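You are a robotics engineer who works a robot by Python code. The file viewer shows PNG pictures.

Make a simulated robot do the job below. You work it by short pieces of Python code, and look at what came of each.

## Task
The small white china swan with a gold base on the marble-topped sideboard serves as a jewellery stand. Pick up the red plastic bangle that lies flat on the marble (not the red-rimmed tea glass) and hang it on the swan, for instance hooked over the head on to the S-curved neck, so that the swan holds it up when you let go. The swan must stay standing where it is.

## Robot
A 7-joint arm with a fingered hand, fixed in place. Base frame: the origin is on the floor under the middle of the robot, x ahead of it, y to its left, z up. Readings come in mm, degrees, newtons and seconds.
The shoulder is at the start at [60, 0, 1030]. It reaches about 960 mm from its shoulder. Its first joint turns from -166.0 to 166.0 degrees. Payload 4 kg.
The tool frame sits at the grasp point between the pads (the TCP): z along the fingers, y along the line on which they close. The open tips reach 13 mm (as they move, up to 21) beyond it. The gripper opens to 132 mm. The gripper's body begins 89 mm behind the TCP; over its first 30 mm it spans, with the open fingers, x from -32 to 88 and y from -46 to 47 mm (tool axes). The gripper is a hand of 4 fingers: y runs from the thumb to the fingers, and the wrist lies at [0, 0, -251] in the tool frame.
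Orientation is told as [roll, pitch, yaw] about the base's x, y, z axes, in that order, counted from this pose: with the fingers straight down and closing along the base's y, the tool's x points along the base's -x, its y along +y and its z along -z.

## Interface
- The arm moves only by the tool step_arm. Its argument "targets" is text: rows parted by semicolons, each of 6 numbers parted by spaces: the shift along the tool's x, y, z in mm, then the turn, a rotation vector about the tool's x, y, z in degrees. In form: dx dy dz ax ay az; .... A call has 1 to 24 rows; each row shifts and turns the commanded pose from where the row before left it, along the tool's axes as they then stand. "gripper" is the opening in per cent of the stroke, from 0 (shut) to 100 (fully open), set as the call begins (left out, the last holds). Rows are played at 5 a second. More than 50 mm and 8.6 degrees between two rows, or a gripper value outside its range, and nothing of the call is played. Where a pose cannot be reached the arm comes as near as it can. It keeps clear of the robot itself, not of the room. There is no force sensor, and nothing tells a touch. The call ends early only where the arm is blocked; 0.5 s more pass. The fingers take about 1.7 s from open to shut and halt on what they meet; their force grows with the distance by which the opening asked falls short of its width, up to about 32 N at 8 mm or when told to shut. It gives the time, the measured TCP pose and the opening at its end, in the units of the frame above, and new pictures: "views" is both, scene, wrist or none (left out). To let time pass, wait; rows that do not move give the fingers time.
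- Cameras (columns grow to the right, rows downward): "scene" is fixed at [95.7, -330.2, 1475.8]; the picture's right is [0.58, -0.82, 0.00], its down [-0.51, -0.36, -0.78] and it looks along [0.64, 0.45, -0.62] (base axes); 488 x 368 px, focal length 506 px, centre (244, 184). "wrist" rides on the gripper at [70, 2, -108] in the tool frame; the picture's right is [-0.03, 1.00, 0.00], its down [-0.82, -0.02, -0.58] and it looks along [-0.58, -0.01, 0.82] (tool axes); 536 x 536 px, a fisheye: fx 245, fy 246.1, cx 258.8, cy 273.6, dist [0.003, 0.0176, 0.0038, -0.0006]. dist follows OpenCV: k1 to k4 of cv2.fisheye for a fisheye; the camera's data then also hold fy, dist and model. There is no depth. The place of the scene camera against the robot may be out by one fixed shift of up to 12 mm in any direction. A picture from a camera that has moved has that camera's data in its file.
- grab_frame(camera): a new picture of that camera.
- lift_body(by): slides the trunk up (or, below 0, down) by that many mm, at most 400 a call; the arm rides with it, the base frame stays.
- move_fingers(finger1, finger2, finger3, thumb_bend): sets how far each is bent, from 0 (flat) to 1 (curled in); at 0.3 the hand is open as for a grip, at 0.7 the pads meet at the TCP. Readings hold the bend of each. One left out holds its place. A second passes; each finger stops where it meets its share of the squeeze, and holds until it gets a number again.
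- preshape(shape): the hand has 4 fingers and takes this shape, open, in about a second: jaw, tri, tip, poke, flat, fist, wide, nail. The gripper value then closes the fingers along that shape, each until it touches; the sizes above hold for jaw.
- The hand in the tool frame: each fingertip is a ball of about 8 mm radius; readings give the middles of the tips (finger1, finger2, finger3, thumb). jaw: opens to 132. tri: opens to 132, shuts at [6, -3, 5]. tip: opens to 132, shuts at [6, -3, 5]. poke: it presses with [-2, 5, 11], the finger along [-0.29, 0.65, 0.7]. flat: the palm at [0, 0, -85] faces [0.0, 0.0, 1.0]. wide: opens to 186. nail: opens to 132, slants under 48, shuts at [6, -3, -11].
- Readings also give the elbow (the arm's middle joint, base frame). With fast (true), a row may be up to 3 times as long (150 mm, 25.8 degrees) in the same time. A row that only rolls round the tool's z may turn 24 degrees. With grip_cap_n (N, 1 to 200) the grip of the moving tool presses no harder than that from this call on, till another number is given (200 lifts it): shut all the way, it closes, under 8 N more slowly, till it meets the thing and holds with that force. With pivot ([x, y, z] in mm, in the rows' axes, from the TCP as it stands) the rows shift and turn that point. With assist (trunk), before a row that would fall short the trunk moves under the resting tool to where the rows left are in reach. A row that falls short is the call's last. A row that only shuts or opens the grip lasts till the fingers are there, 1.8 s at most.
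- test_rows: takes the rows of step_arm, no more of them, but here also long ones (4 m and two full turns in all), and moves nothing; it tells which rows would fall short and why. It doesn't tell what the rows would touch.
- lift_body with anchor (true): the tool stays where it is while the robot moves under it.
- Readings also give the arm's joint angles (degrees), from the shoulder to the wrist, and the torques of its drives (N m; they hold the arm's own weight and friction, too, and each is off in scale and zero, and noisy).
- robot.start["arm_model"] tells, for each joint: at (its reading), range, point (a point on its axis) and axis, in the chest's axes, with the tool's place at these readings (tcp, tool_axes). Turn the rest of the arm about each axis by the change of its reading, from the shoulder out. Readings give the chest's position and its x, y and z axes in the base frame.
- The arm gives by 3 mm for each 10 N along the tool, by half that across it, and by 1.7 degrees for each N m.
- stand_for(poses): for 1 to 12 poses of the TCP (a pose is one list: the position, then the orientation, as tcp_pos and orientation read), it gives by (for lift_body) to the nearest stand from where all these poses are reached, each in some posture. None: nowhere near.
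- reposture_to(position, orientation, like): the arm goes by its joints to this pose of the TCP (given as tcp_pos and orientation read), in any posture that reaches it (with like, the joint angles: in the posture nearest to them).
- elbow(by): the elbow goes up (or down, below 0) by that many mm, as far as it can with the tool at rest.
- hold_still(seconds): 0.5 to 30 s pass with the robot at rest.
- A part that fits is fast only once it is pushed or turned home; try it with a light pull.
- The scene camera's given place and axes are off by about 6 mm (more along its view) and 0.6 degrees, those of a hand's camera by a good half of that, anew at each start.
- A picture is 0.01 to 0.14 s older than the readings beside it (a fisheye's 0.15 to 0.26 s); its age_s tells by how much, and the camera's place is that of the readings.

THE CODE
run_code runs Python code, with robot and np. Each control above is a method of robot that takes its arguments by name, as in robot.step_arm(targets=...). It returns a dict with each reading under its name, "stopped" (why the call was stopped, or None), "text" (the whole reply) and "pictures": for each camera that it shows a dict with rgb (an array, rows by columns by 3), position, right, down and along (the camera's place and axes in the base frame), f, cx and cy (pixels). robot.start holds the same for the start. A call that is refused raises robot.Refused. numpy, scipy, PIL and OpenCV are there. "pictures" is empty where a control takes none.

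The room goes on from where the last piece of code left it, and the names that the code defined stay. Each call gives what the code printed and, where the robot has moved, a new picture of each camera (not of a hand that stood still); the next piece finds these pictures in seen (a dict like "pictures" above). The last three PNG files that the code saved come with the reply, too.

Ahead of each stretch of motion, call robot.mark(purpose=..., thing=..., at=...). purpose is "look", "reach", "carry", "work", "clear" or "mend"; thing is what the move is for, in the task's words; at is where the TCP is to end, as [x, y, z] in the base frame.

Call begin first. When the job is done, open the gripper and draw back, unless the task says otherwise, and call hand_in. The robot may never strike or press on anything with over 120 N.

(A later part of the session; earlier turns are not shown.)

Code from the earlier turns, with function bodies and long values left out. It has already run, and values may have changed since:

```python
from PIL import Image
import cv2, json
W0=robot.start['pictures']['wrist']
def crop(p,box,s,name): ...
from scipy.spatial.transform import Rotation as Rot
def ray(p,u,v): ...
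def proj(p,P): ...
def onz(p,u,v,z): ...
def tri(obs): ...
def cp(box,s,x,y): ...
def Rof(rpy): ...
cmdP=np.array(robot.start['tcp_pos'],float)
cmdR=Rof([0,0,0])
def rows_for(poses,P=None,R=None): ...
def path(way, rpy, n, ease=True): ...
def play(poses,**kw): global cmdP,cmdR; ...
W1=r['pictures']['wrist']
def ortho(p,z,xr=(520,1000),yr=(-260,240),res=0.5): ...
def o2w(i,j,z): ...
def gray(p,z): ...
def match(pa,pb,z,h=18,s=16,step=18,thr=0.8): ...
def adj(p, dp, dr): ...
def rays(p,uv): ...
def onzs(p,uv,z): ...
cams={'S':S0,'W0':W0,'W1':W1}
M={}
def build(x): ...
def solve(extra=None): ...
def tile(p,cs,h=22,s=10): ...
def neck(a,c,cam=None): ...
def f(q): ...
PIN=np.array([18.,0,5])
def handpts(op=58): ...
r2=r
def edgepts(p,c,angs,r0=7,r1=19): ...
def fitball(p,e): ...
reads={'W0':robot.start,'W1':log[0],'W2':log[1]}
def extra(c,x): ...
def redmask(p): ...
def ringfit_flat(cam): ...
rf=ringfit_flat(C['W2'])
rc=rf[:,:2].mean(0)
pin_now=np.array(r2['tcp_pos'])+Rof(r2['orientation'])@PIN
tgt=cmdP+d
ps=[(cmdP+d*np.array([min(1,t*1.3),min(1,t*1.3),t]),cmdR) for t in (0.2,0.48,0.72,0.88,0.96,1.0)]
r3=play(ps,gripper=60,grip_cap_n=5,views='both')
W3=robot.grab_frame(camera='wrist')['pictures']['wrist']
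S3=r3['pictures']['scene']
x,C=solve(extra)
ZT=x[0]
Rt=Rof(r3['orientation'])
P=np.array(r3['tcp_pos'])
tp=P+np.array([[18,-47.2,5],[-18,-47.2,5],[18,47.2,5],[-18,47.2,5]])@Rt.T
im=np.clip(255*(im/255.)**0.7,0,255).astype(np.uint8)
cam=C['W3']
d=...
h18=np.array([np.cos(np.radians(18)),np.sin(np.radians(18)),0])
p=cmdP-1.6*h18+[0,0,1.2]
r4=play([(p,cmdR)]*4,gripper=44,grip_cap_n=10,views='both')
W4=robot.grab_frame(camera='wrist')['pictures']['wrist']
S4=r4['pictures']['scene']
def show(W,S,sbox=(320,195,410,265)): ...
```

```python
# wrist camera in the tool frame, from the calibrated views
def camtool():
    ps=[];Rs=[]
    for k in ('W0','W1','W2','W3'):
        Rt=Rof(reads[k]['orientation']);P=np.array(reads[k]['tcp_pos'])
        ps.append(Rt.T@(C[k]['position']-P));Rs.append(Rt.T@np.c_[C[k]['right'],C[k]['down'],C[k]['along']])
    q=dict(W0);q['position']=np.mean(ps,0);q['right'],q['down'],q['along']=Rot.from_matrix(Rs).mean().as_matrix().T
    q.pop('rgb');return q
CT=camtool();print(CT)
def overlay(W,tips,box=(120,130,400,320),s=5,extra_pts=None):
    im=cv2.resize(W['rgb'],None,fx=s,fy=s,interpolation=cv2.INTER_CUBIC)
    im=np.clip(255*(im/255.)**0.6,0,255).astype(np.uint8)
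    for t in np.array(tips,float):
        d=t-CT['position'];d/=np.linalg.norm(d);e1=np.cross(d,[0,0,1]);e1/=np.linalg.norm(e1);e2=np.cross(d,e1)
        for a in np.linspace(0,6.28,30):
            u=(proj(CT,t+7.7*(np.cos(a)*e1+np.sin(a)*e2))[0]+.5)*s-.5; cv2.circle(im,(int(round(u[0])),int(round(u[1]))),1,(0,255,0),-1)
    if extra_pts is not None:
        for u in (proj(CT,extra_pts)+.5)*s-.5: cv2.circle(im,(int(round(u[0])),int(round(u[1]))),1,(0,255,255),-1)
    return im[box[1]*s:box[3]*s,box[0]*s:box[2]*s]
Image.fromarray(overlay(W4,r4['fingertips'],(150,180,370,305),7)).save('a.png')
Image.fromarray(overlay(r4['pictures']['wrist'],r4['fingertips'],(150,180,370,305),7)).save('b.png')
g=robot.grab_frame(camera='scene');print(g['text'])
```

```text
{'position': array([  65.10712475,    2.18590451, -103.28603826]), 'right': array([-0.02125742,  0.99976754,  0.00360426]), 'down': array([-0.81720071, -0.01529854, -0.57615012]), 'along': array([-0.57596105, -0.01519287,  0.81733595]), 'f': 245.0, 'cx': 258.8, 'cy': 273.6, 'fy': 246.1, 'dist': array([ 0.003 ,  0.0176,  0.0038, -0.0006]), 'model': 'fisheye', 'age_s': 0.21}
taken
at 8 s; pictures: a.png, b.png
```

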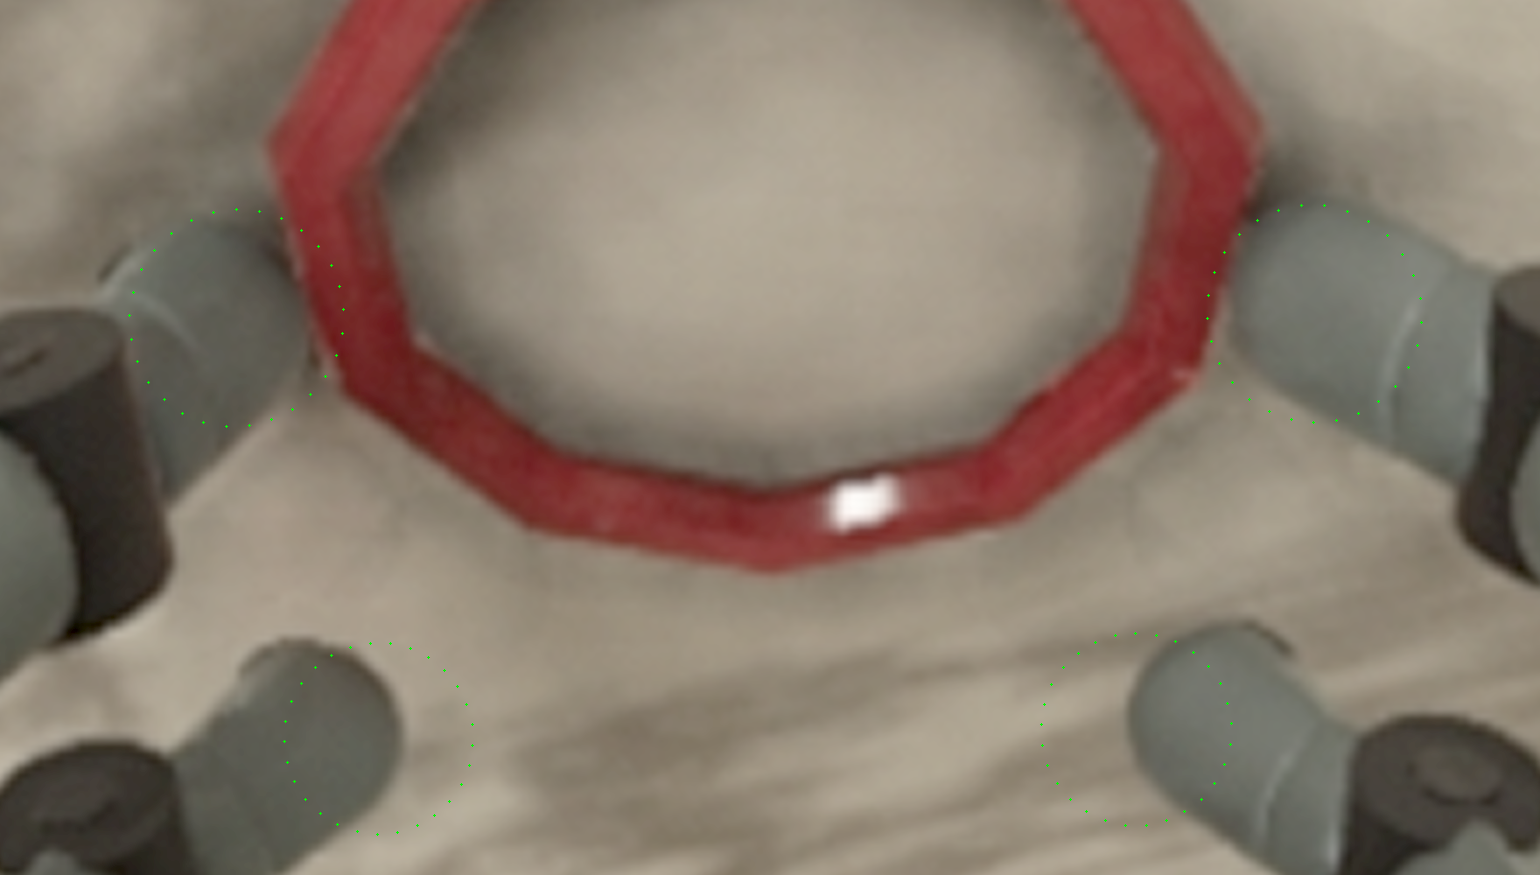

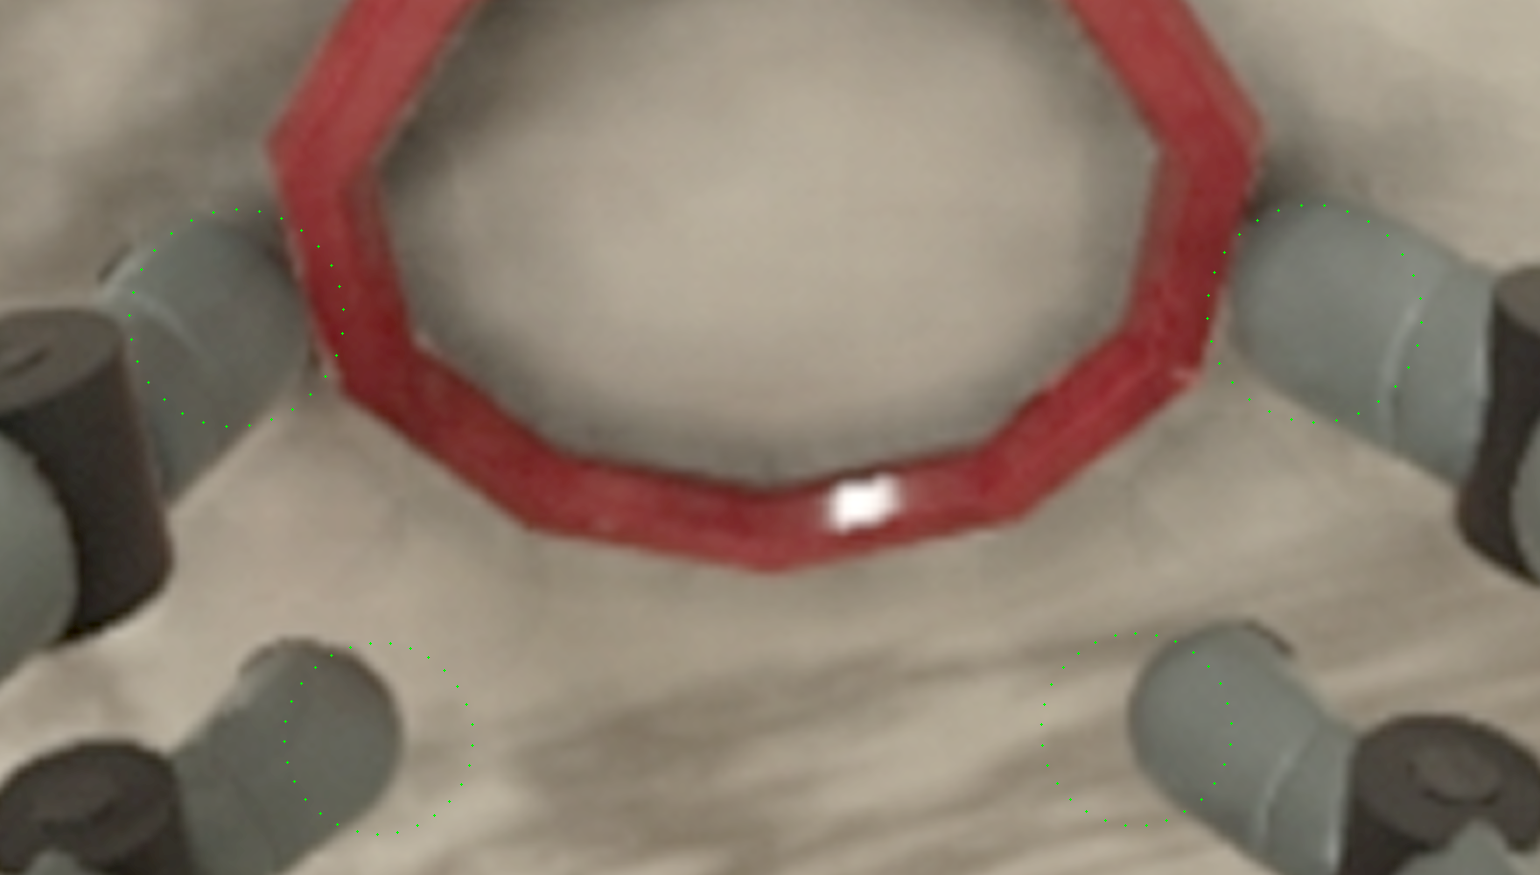

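```python
r5=robot.hold_still(seconds=0.5);print(r5['text'])
W5=robot.grab_frame(camera='wrist')['pictures']['wrist'];S5=robot.grab_frame(camera='scene')['pictures']['scene']
Image.fromarray(overlay(W5,r5['fingertips'],(150,140,370,305),7)).save('a.png');crop(S5,(320,195,410,265),10,'b.png')
```

```text
t: 8.9
tcp_pos: [809.8, -107.9, 813.4]
orientation: [0.4, -19.9, 18.0]
grip_width: 53.3
shape: jaw
bend: [0.51, 0.59, 0.58, 0.53]
fingertips: [[17.6, 39.6, 5.2], [-18.5, 26.4, 3.9], [-17.3, -27.1, 4.5], [18.7, -36.6, 5.2]]
joint angles: [14.9, 70.3, 10.3, 39.8, 0.9, 53.1, -121.3]
joint torques: [-1.09, -22.86, -1.54, -4.62, 0.05, -0.11, -0.02]
elbow: [412.1, -86.0, 1116.3]
trunk travel left (down, up): [-475.0, 115.0]
chest position: [0.1, -0.3, 1035.3]
chest axes: [[1.0, -0.0002, 0.0001], [0.0002, 1.0, -0.0001], [-0.0001, 0.0001, 1.0]]
at 9 s; pictures: scene, wrist, a.png, b.png
```

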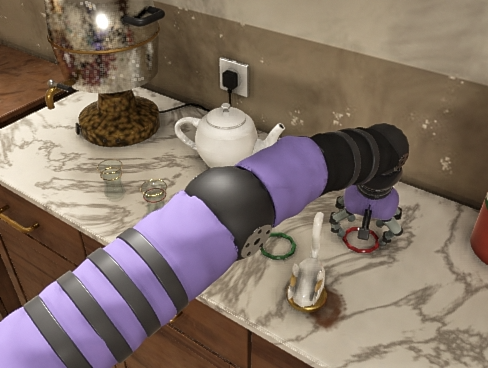

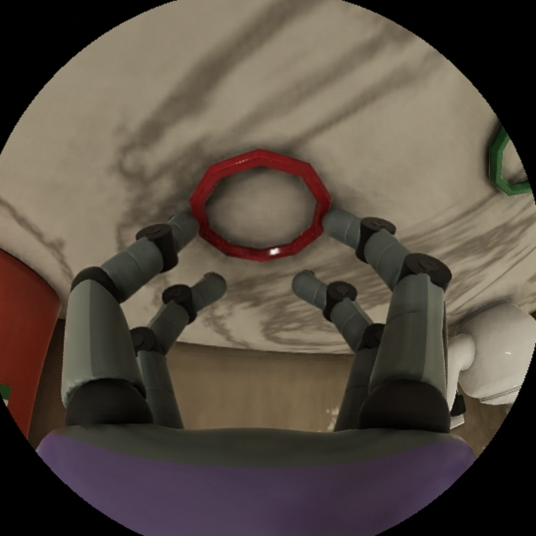

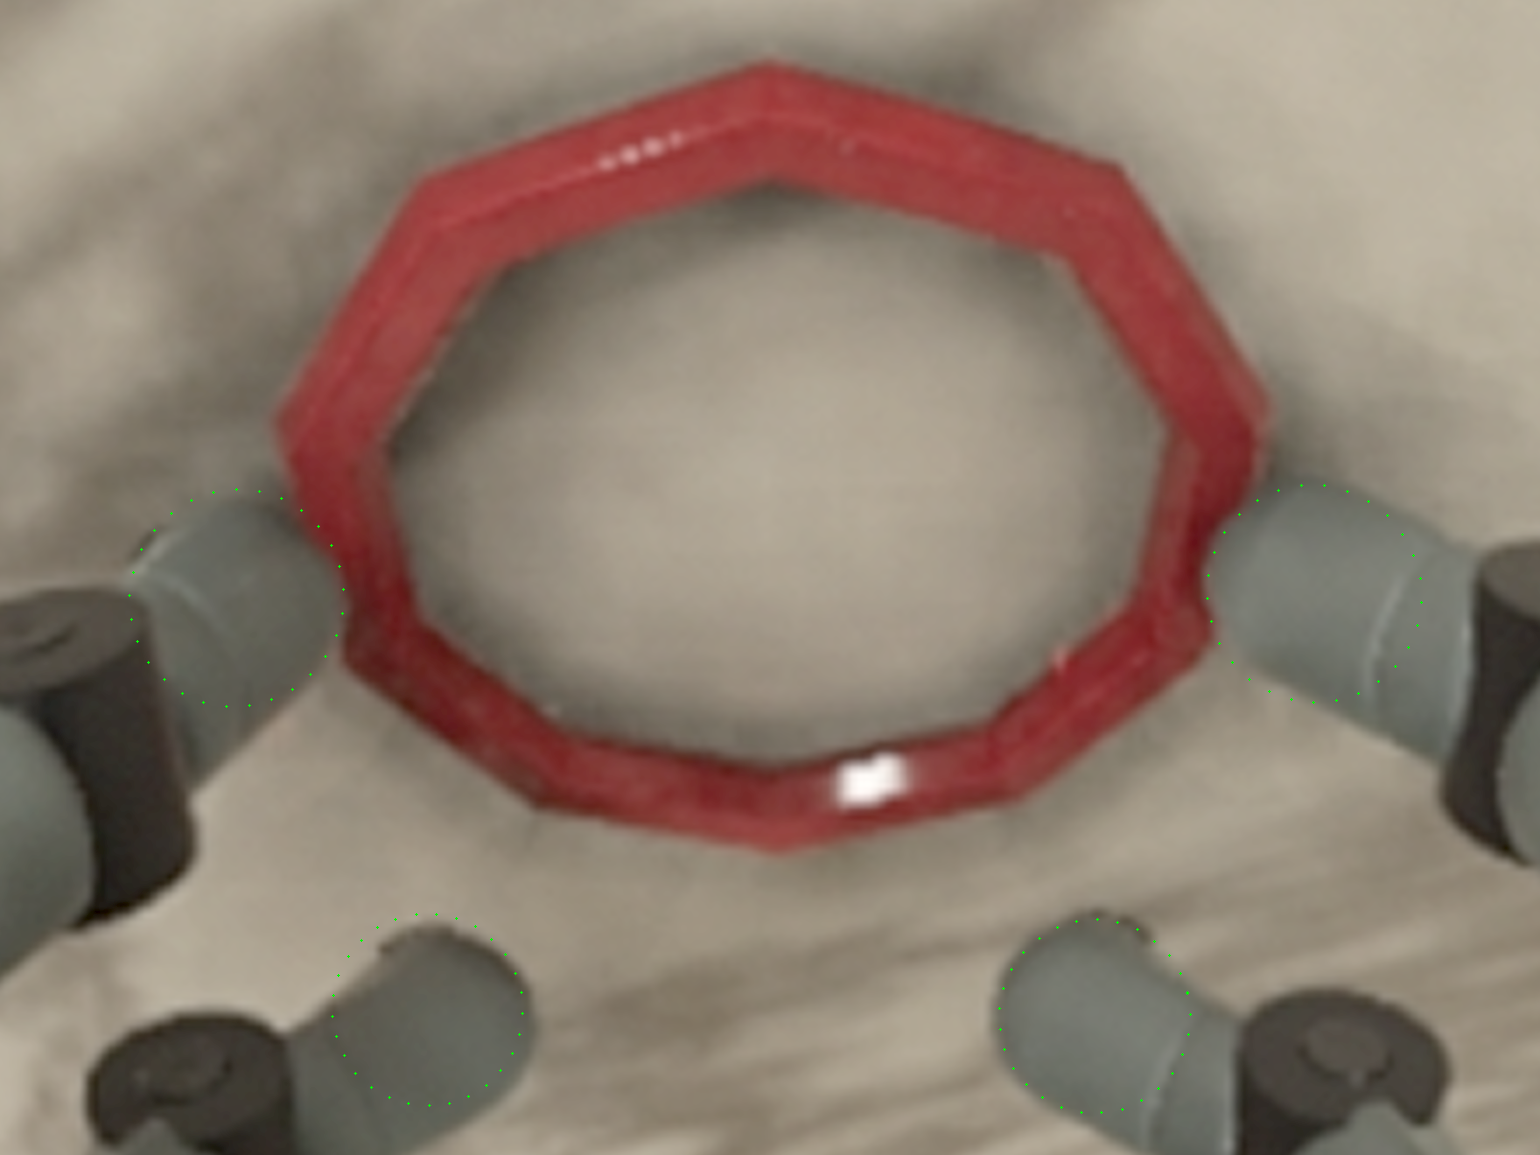

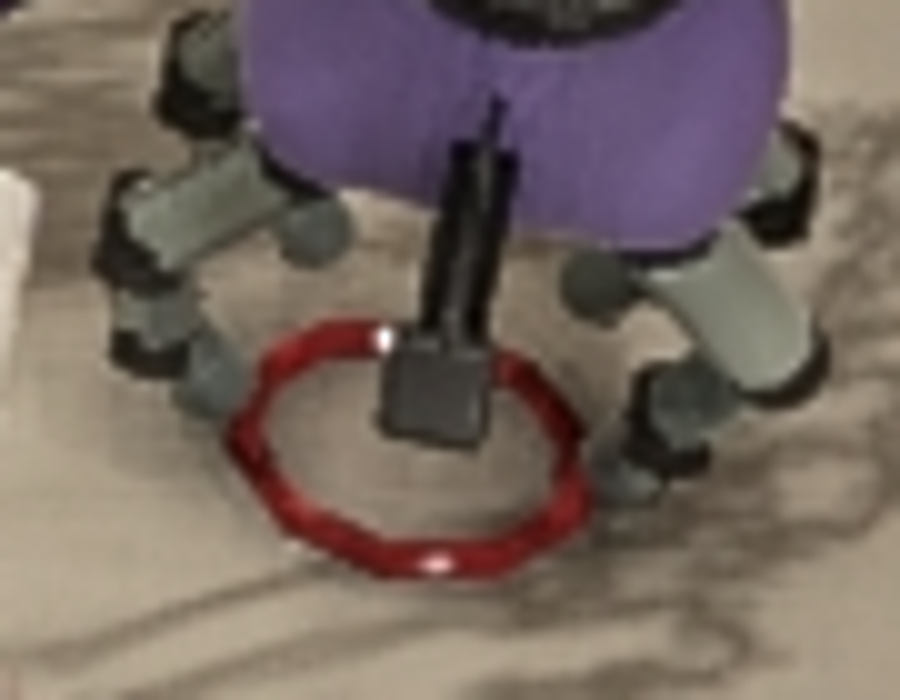

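```python
robot.mark(purpose="carry",thing="red plastic bangle",at=[650,-82,880])
p0=cmdP.copy()
r6=play([(p0+[0,0,dz],cmdR) for dz in (2,5,9,14,18)],grip_cap_n=5,views='both')
W6=r6['pictures']['wrist'];S6=r6['pictures']['scene']
Image.fromarray(overlay(W6,r6['fingertips'],(150,140,370,305),7)).save('a.png');crop(S6,(320,195,410,265),10,'b.png')
```

```text
{'stopped': None, 't': 10.2, 'tcp_pos': [811.3, -109.5, 830.1], 'orientation': [0.1, -19.9, 18.0], 'grip_width': 57.7, 'shape': 'jaw', 'bend': [0.53, 0.53, 0.53, 0.53], 'fingertips': [[18.2, 36.9, 4.5], [-18.7, 36.7, 5.1], [-18.3, -36.4, 4.7], [18.7, -36.6, 5.2]], 'joint angles': [14.8, 69.1, 10.3, 39.6, 0.8, 54.5, -121.0], 'joint torques': [-1.38, -25.03, -0.68, -6.49, 0.33, -0.19, 0.0], 'elbow': [407.4, -84.5, 1123.8], "joints allow a turn about the tool's z of": [310.0, -60.0], 'trunk travel left (down, up)': [-475.0, 115.0], 'chest position': [0.4, -0.4, 1035.3]}
cmd [ 810.4 -109.4  828.2]
at 10 s; pictures: scene, wrist, a.png, b.png
```

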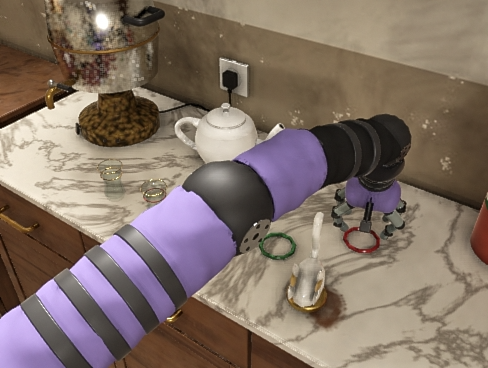

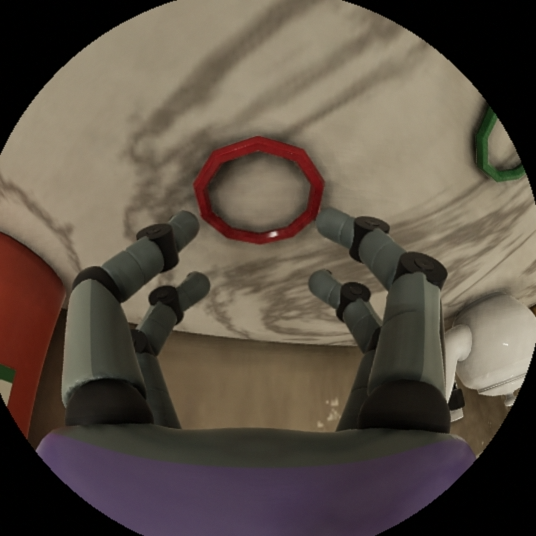

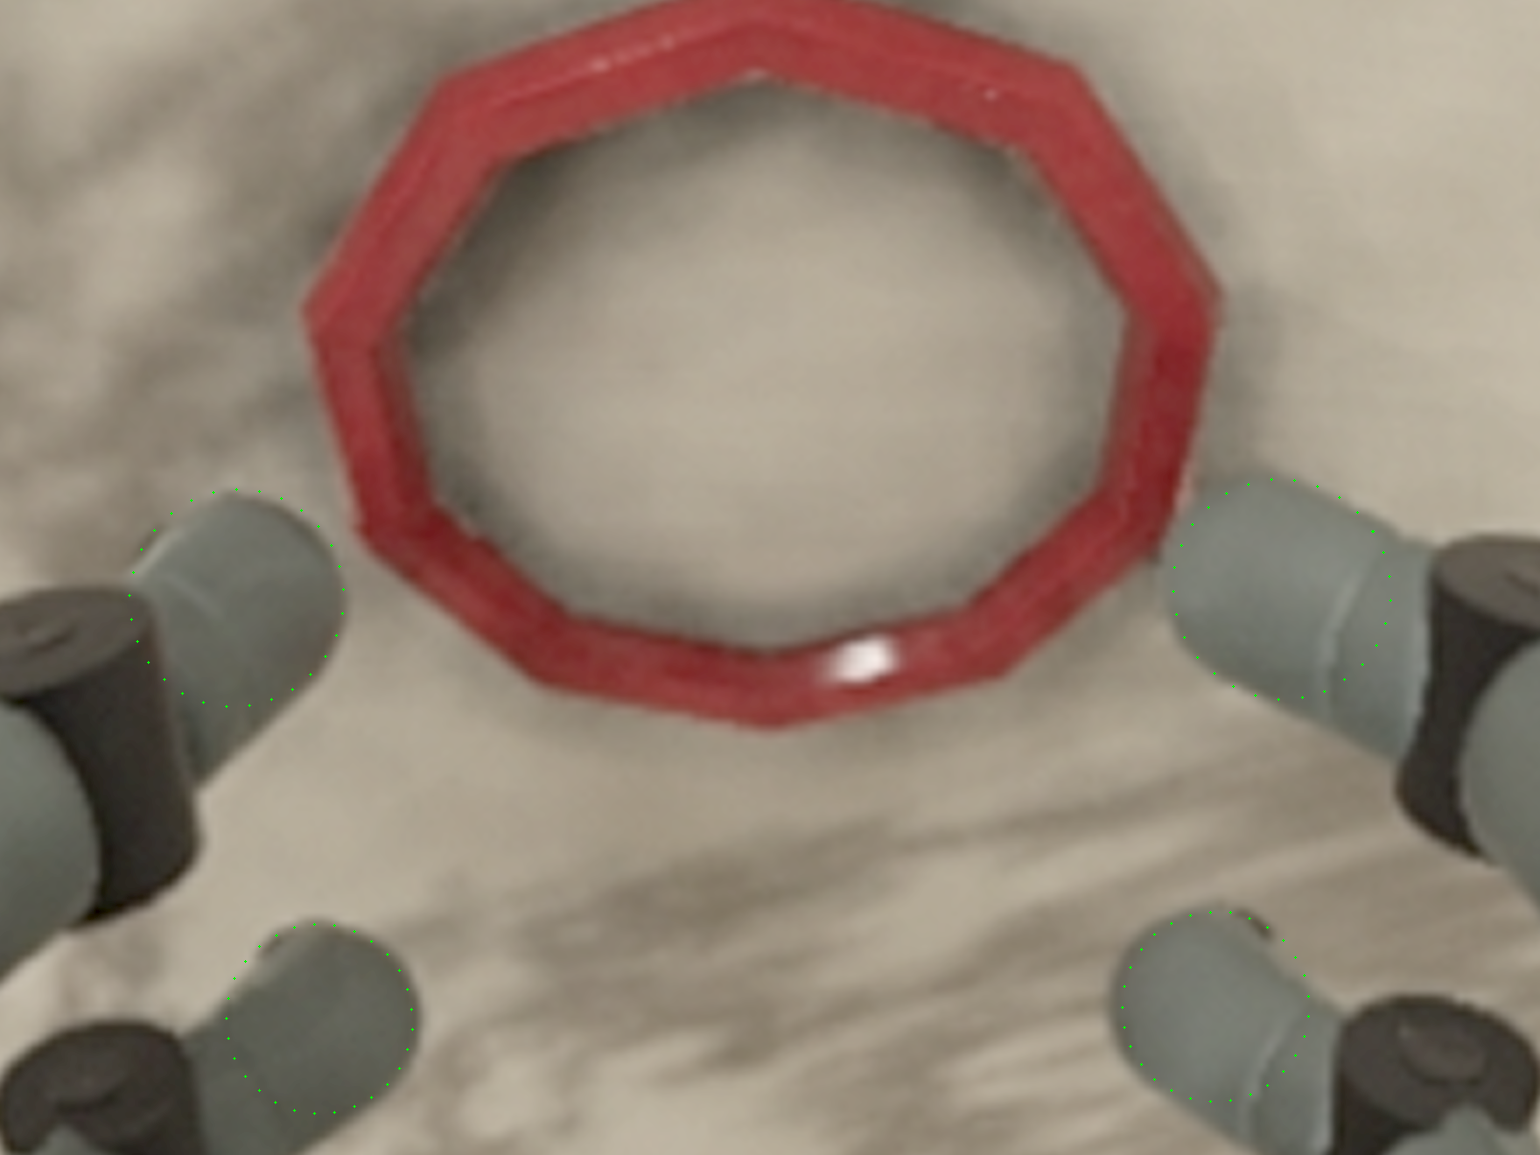

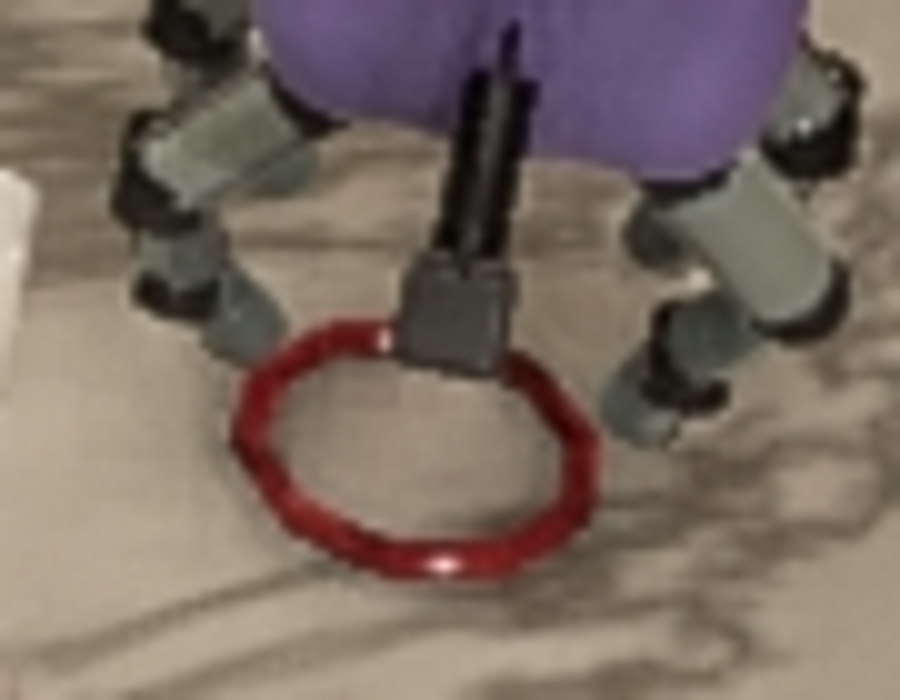

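```python
robot.mark(purpose="mend",thing="red plastic bangle",at=[810,-109,830])
r7=robot.preshape(shape='nail');print(r7['text'])
r8=play([(cmdP,cmdR)],gripper=14,grip_cap_n=20,views='both')
W8=r8['pictures']['wrist'];S8=r8['pictures']['scene']
Image.fromarray(overlay(W8,r8['fingertips'],(50,130,470,440),3)).save('a.png');crop(S8,(320,180,420,265),10,'b.png')
```

```text
t: 11.1
tcp_pos: [811.5, -109.5, 829.8]
orientation: [0.1, -19.9, 18.0]
grip_width: 123.9
shape: nail
bend: [0.31, 0.32, 0.32, 0.32]
fingertips: [[18.6, 72.2, 6.0], [-18.4, 71.0, 6.1], [-18.5, -71.1, 5.5], [18.1, -72.0, 6.0]]
joint angles: [14.8, 69.1, 10.3, 39.6, 0.8, 54.4, -121.0]
joint torques: [-1.2, -25.37, -0.86, -6.15, 0.35, -0.21, 0.0]
elbow: [407.4, -84.5, 1123.8]
trunk travel left (down, up): [-475.0, 115.0]
chest position: [0.5, -0.4, 1035.3]
chest axes: [[1.0, -0.0002, -0.0003], [0.0002, 1.0, 0.0], [0.0003, 0.0, 1.0]]
{'stopped': None, 't': 14.1, 'tcp_pos': [811.4, -109.5, 829.8], 'orientation': [0.1, -19.9, 18.0], 'grip_width': 17.6, 'shape': 'nail', 'bend': [0.71, 0.71, 0.71, 0.54], 'fingertips': [[17.9, 16.2, -11.3], [-17.8, 15.7, -10.5], [-18.4, -16.1, -11.1], [18.8, -17.8, -11.2]], 'joint angles': [14.8, 69.1, 10.3, 39.6, 0.8, 54.4, -121.0], 'joint torques': [-1.4, -25.28, -0.87, -6.21, 0.35, -0.24, -0.01], 'elbow': [407.4, -84.5, 1123.8], "joints allow a turn about the tool's z of": [310.0, -60.0], 'trunk travel left (down, up)': [-475.0, 115.0], 'chest position': [0.5, -0.4, 1035.3]}
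cmd [ 810.4 -109.4  828.2]
at 14 s; pictures: scene, wrist, a.png, b.png
```

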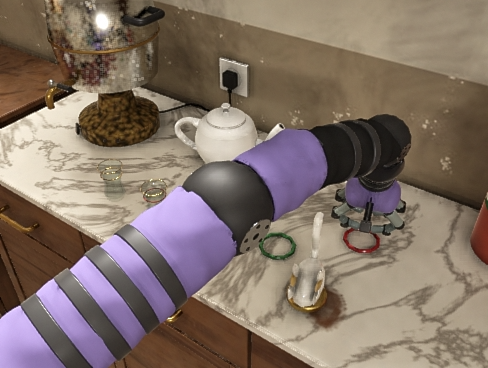

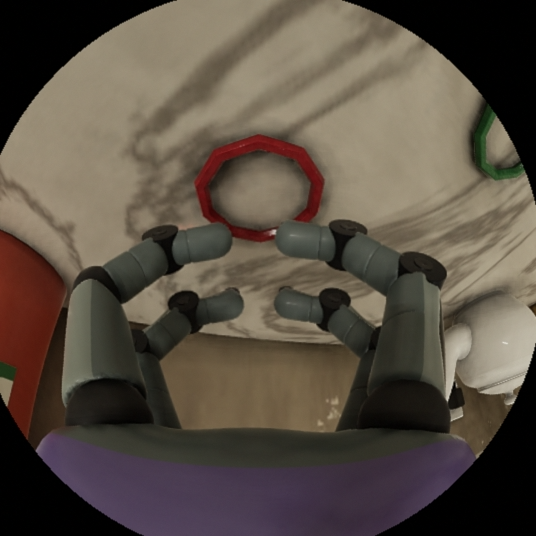

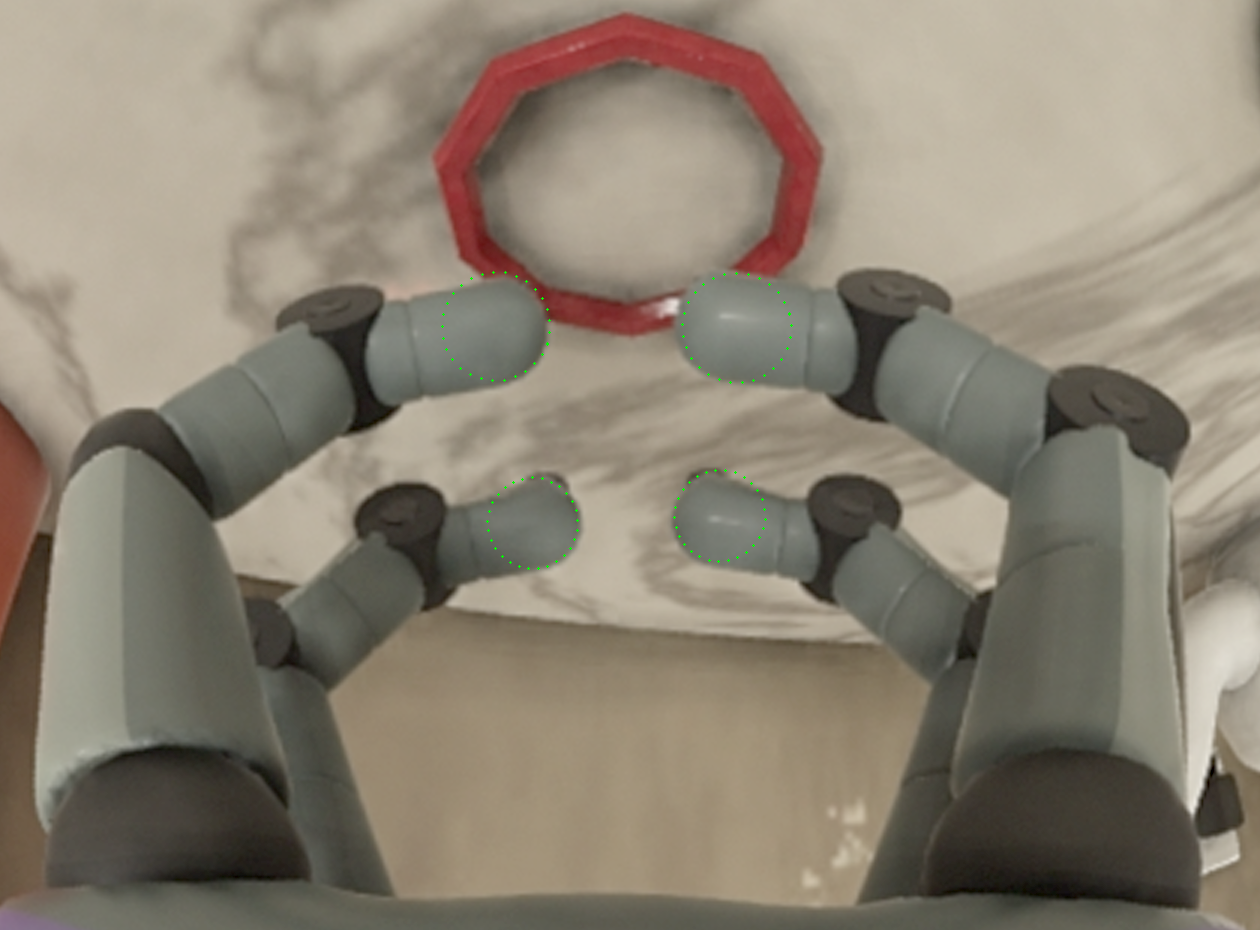

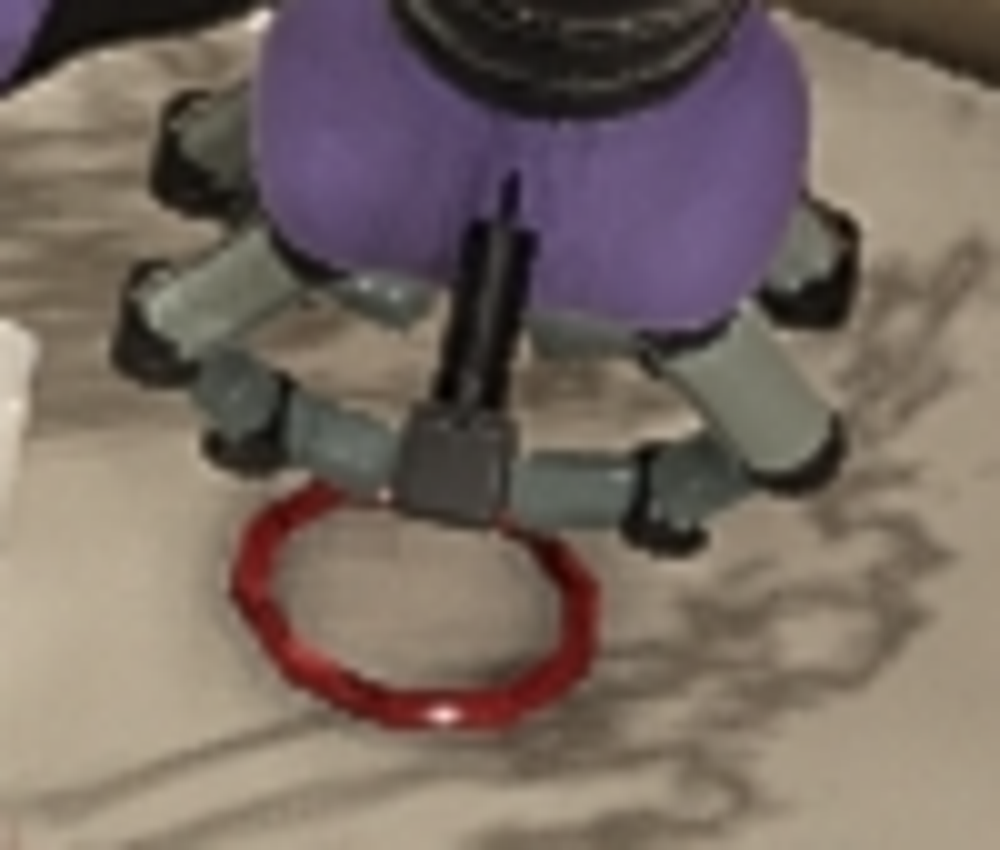

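```python
r9=play([(cmdP,cmdR)],gripper=53,views='both')
W9=robot.grab_frame(camera='wrist')['pictures']['wrist'];S9=r9['pictures']['scene']
Image.fromarray(overlay(W9,r9['fingertips'],(50,130,470,440),3)).save('a.png');crop(S9,(320,180,420,265),10,'b.png')
```

```text
{'stopped': None, 't': 15.5, 'tcp_pos': [811.5, -109.5, 829.8], 'orientation': [0.1, -19.9, 18.0], 'grip_width': 69.6, 'shape': 'nail', 'bend': [0.49, 0.49, 0.49, 0.46], 'fingertips': [[17.8, 43.6, 3.7], [-17.3, 42.5, 3.7], [-18.1, -42.3, 4.6], [17.3, -42.4, 2.7]], 'joint angles': [14.8, 69.1, 10.3, 39.6, 0.8, 54.4, -121.0], 'joint torques': [-1.17, -25.27, -0.91, -6.24, 0.32, -0.22, 0.0], 'elbow': [407.4, -84.5, 1123.8], "joints allow a turn about the tool's z of": [310.0, -60.0], 'trunk travel left (down, up)': [-475.0, 115.0], 'chest position': [0.5, -0.4, 1035.3]}
cmd [ 810.4 -109.4  828.2]
at 16 s; pictures: scene, wrist, a.png, b.png
```

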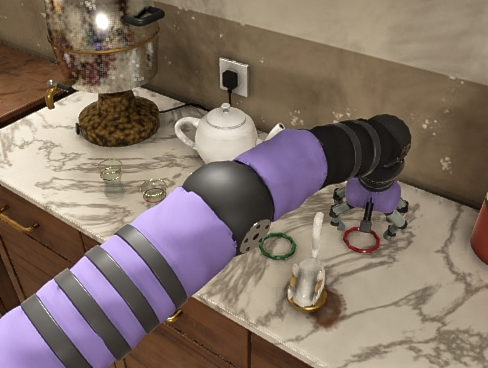

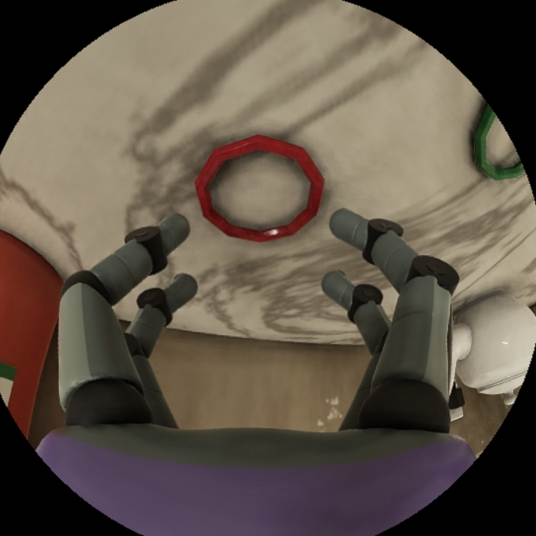

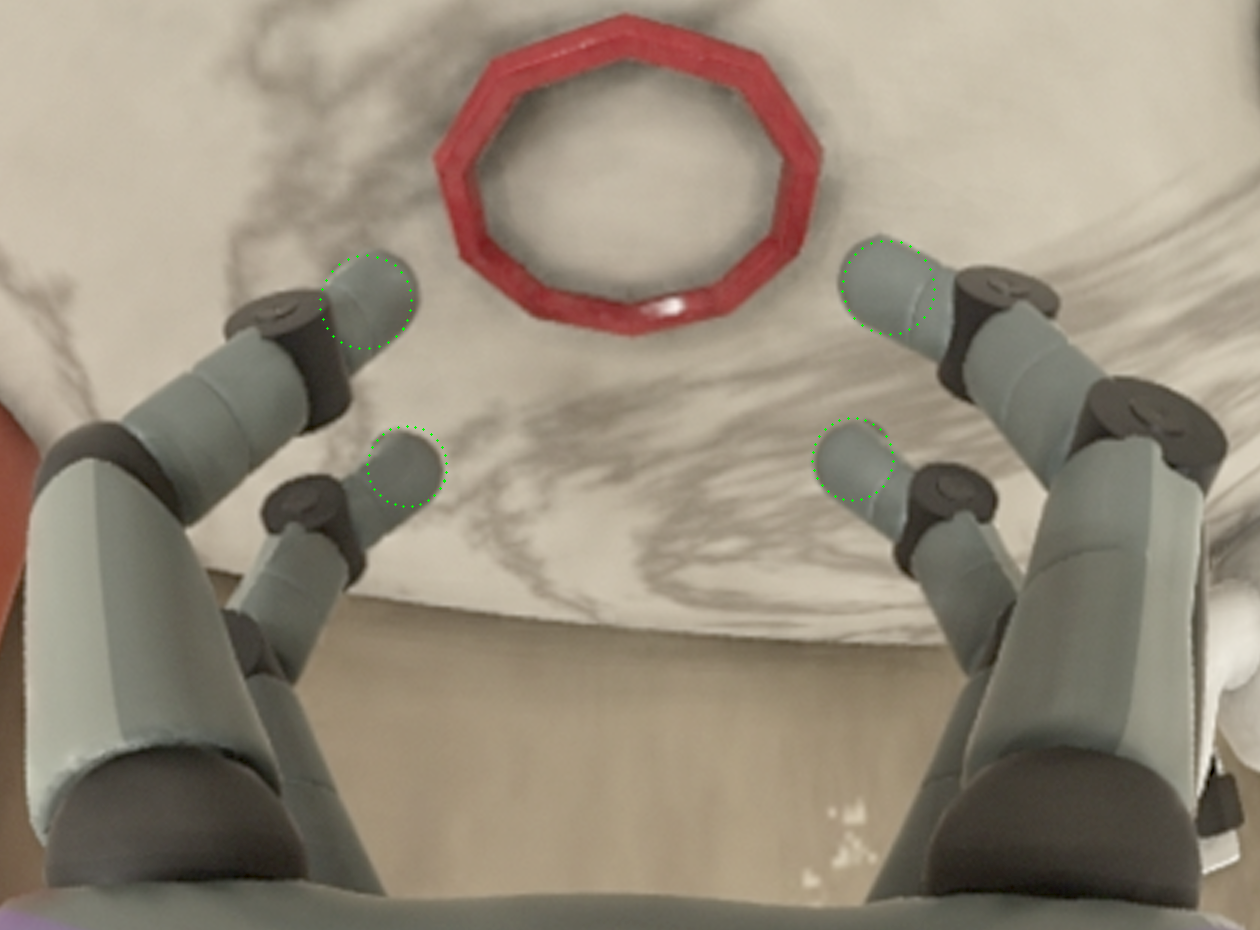

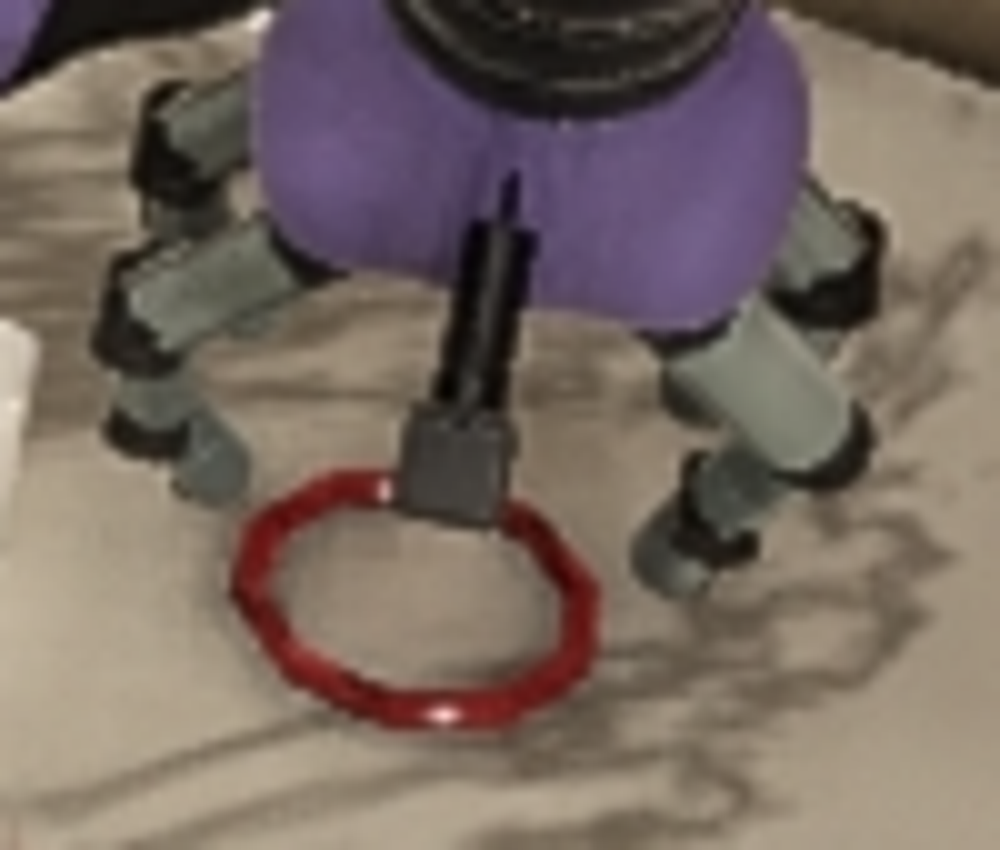

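```python
def tile2(p,box,s=9,g=0.55):
    t=cv2.resize(p['rgb'][box[1]:box[3],box[0]:box[2]],None,fx=s,fy=s,interpolation=cv2.INTER_LANCZOS4)
    return np.clip(255*(t/255.)**g,0,255).astype(np.uint8)
boxes={'W1':(W1,(335,258,405,318)),'W9':(W9,(315,258,385,318)),'W6':(W6,(302,258,372,318)),'W5':(W5,(288,258,358,318)),'W8':(W8,(272,270,342,330)),'W0':(W0,(355,258,425,318))}
T=[tile2(*v) for v in boxes.values()]
Image.fromarray(np.vstack([np.hstack(T[:3]),np.hstack(T[3:])])).save('a.png')
boxes2={'W1':(W1,(350,200,450,290)),'W9':(W9,(325,200,455,290)),'W8':(W8,(272,200,450,290))}
Image.fromarray(np.hstack([tile2(*v,s=5) for v in boxes2.values()])).save('b.png')
```

```text
at 16 s; pictures: a.png
```

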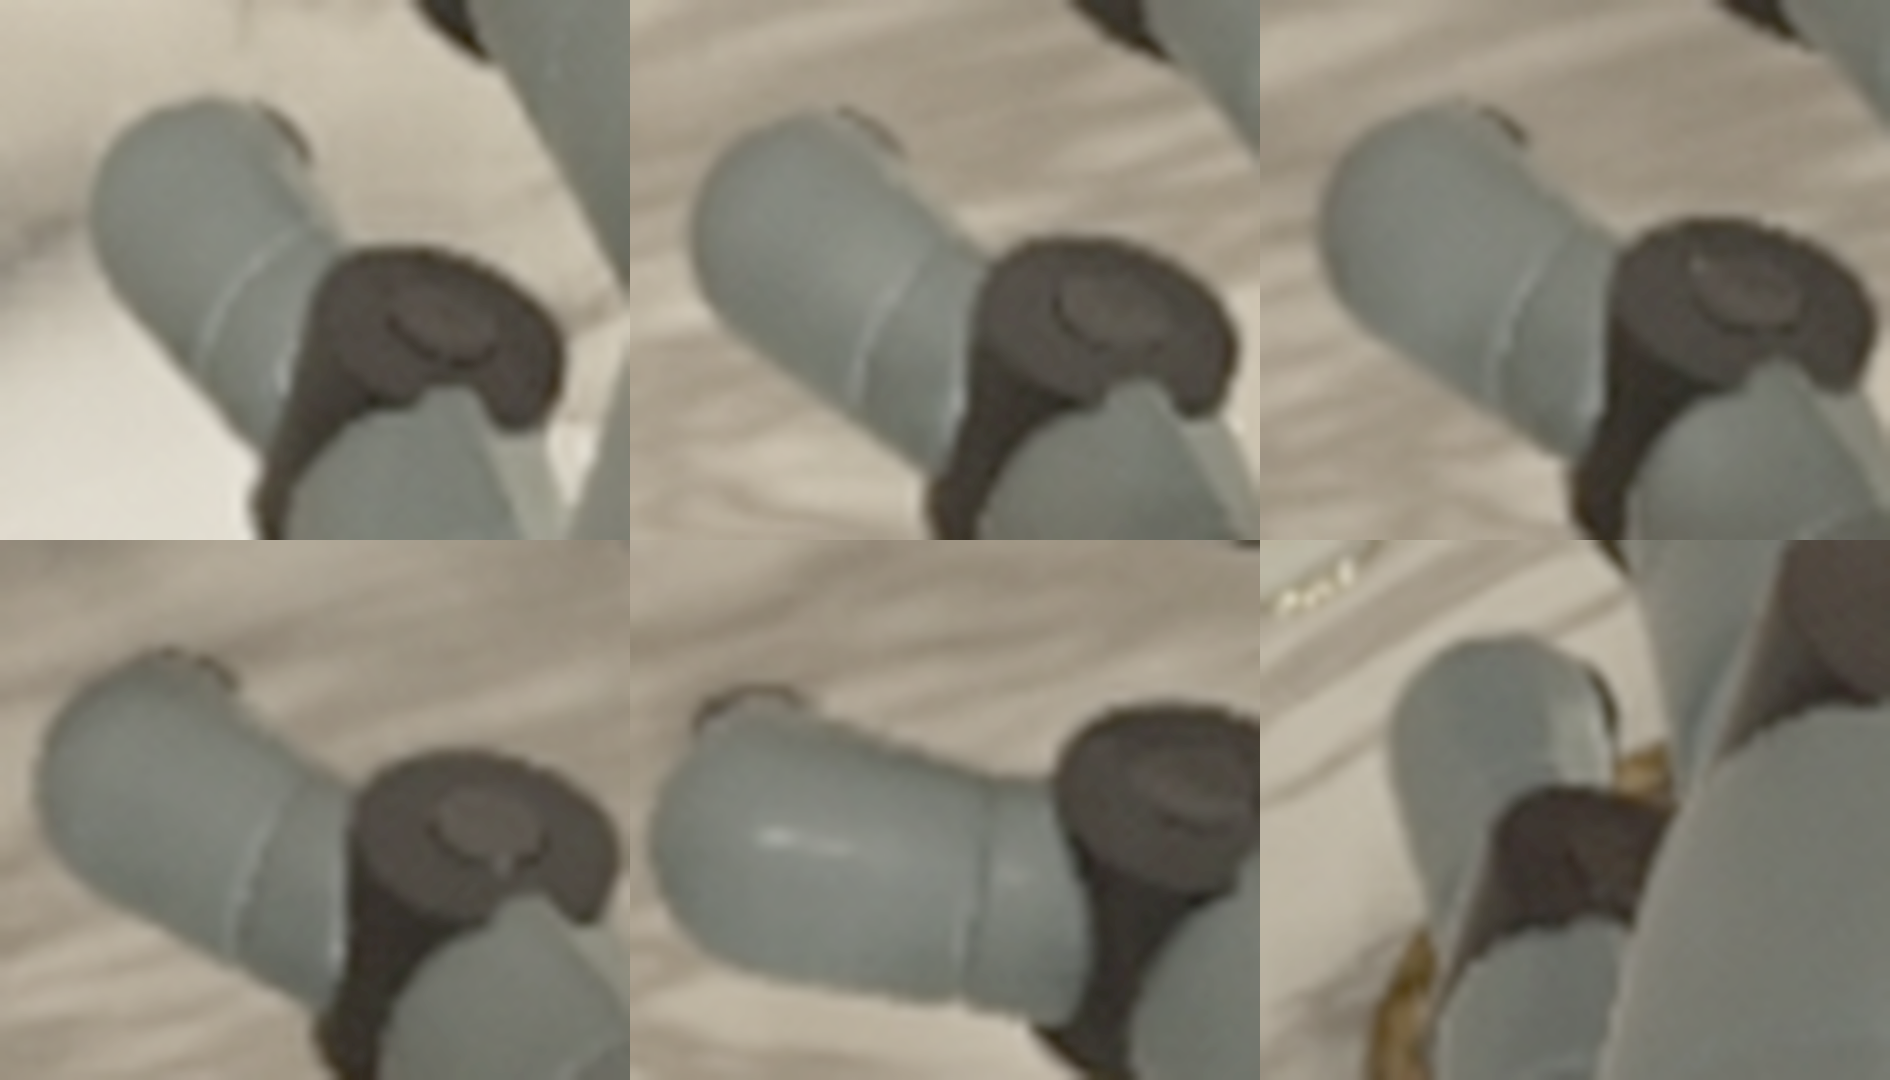

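```python
def onx(u,v,xx):
    o,d=ray(CT,u,v);return o+d*(xx-o[0])/d[0]
D={'W0':((355,258),(365,340),[(330,125),(357,185)],(74,5)),'W1':((335,258),(437,338),[(258,103),(312,160)],(57.8,5)),'W9':((315,258),(477,325),[(208,105),(275,157)],(42.7,3.7)),
'W6':((302,258),(483,307),[(218,107),(268,143)],(36.6,5)),'W5':((288,258),(485,298),[(155,110),(240,148)],(26.6,4.5)),'W8':((272,270),(560,260),[(65,185),(130,143),(175,157)],(16,-11))}
for hw in (8,9.5):
  print('hw',hw)
  for k,(b,cap,nl,tip) in D.items():
    j=onx(*cp(b,9,*cap),-18+hw);v=np.array(tip)-j[1:];al=np.arctan2(-v[0],v[1])
    ax=np.array([-np.sin(al),np.cos(al)]);bk=np.array([np.cos(al),np.sin(al)])
    s=''
    for w in (2,4):
        q=[onx(*cp(b,9,*n),-18+w)[1:]-tip for n in nl]; s+=' w%d '%w+str([(round(a@ax,1),round(a@bk,1)) for a in q]).replace('np.float64','')
    print(k,j.round(1),'len',np.linalg.norm(v).round(1),'slant',np.degrees(al).round(0),s)
# near finger PIP / DIP
for k,W,pts in(('W9',W9,[(1005,290),(1155,418)]),('W8',W8,[(893,294),(1118,405)])):
    print(k,[onx(*cp((50,130),3,*q),18+hw).round(1) for q,hw in zip(pts,(9,10))])
```

```text
hw 8
W0 [-10.   70.  -17.8] len 23.1 slant -10.0  w2 [((8.5), (8.3)), ((1.3), (8.3))] w4 [((5.4), (6.8)), ((-1.6), (6.8))]
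W1 [-10.   63.  -17.1] len 22.7 slant 13.0  w2 [((8.2), (9.0)), ((1.2), (8.9))] w4 [((5.7), (6.8)), ((-1.1), (6.8))]
W9 [-10.   54.7 -15.5] len 22.6 slant 32.0  w2 [((7.1), (10.2)), ((0.3), (9.6))] w4 [((5.2), (7.7)), ((-1.4), (7.1))]
W6 [-10.   48.4 -13.6] len 22.0 slant 33.0  w2 [((6.6), (8.3)), ((1.7), (8.2))] w4 [((4.6), (6.0)), ((-0.1), (5.8))]
W5 [-10.   41.3 -12.4] len 22.4 slant 41.0  w2 [((7.5), (7.3)), ((1.0), (8.1))] w4 [((5.7), (5.0)), ((-0.7), (5.7))]
W8 [-10.   35.9 -18. ] len 21.1 slant 71.0  w2 [((7.6), (5.3)), ((5.0), (10.3)), ((2.1), (9.8))] w4 [((7.0), (2.9)), ((4.4), (7.8)), ((1.6), (7.3))]
hw 9.5
W0 [ -8.5  68.6 -19.5] len 25.0 slant -12.0  w2 [((8.8), (7.9)), ((1.7), (8.3))] w4 [((5.6), (6.6)), ((-1.3), (6.9))]
W1 [ -8.5  61.8 -18.8] len 24.2 slant 10.0  w2 [((8.7), (8.4)), ((1.8), (8.8))] w4 [((6.1), (6.4)), ((-0.6), (6.8))]
W9 [ -8.5  53.6 -17.2] len 23.6 slant 28.0  w2 [((7.8), (9.7)), ((1.1), (9.6))] w4 [((5.8), (7.3)), ((-0.9), (7.2))]
W6 [ -8.5  47.5 -15.4] len 23.1 slant 28.0  w2 [((7.2), (7.8)), ((2.3), (8.0))] w4 [((5.1), (5.6)), ((0.3), (5.8))]
W5 [ -8.5  40.5 -14.3] len 23.4 slant 37.0  w2 [((8.1), (6.7)), ((1.6), (8.0))] w4 [((6.1), (4.5)), ((-0.2), (5.8))]
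W8 [ -8.5  35.2 -19.8] len 21.1 slant 66.0  w2 [((8.0), (4.6)), ((5.9), (9.9)), ((2.9), (9.6))] w4 [((7.2), (2.3)), ((5.1), (7.4)), ((2.2), (7.2))]
W9 [array([ 27. ,  53.6, -16.5]), array([ 28. ,  57. , -49.6])]
W8 [array([ 27. ,  35.5, -19.2]), array([ 28. ,  53.3, -47.1])]
at 16 s; pictures: none, as the robot has not moved
```

```python
def camworld(W,r):
    Rt=Rof(r['orientation']);q=dict(CT);q['rgb']=W['rgb']
    q['position']=np.array(r['tcp_pos'])+Rt@CT['position']
    for k in('right','down','along'): q[k]=Rt@CT[k]
    return q
rf=ringfit_flat(camworld(W9,r9));print(rf.round(1))
rc=rf[:,:2].mean(0)
pin_now=np.array(r9['tcp_pos'])+Rof(r9['orientation'])@[18,0,-1]
d=np.r_[rc,ZT+10.4-1.2]-pin_now;print(d.round(1))
robot.mark(purpose="mend",thing="red plastic bangle",at=[round(float(v)) for v in cmdP+d])
ps=[(cmdP+d*np.array([min(1,t*1.5),min(1,t*1.5),t]),cmdR) for t in (0.2,0.5,0.76,0.92,1.0)]
r10=play(ps,gripper=48,views='both')
W10=r10['pictures']['wrist'];S10=r10['pictures']['scene']
Image.fromarray(overlay(W10,r10['fingertips'],(130,140,390,315),6)).save('a.png');crop(S10,(320,195,410,265),10,'b.png')
```

```text
[[ 798.3 -112.6   70. ]
 [ 797.6 -112.6   54.6]]
[  2.9   2.3 -23.6]
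{'stopped': None, 't': 17.0, 'tcp_pos': [812.8, -107.2, 811.6], 'orientation': [-0.4, -20.0, 18.2], 'grip_width': 65.1, 'shape': 'nail', 'bend': [0.56, 0.62, 0.62, 0.45], 'fingertips': [[17.6, 32.9, -0.9], [-17.8, 24.8, -1.3], [-17.6, -25.1, -0.4], [18.1, -34.4, 0.1]], 'joint angles': [14.3, 70.9, 10.0, 39.0, 0.3, 52.9, -120.7], 'joint torques': [-1.48, -17.71, -1.53, -2.97, 0.11, 0.23, -0.03], 'elbow': [412.7, -82.2, 1116.8], "joints allow a turn about the tool's z of": [310.0, -60.0], 'trunk travel left (down, up)': [-475.0, 115.0], 'chest position': [-0.6, -0.2, 1035.1]}
cmd [ 813.2 -107.1  804.6]
at 17 s; pictures: scene, wrist, a.png, b.png
```

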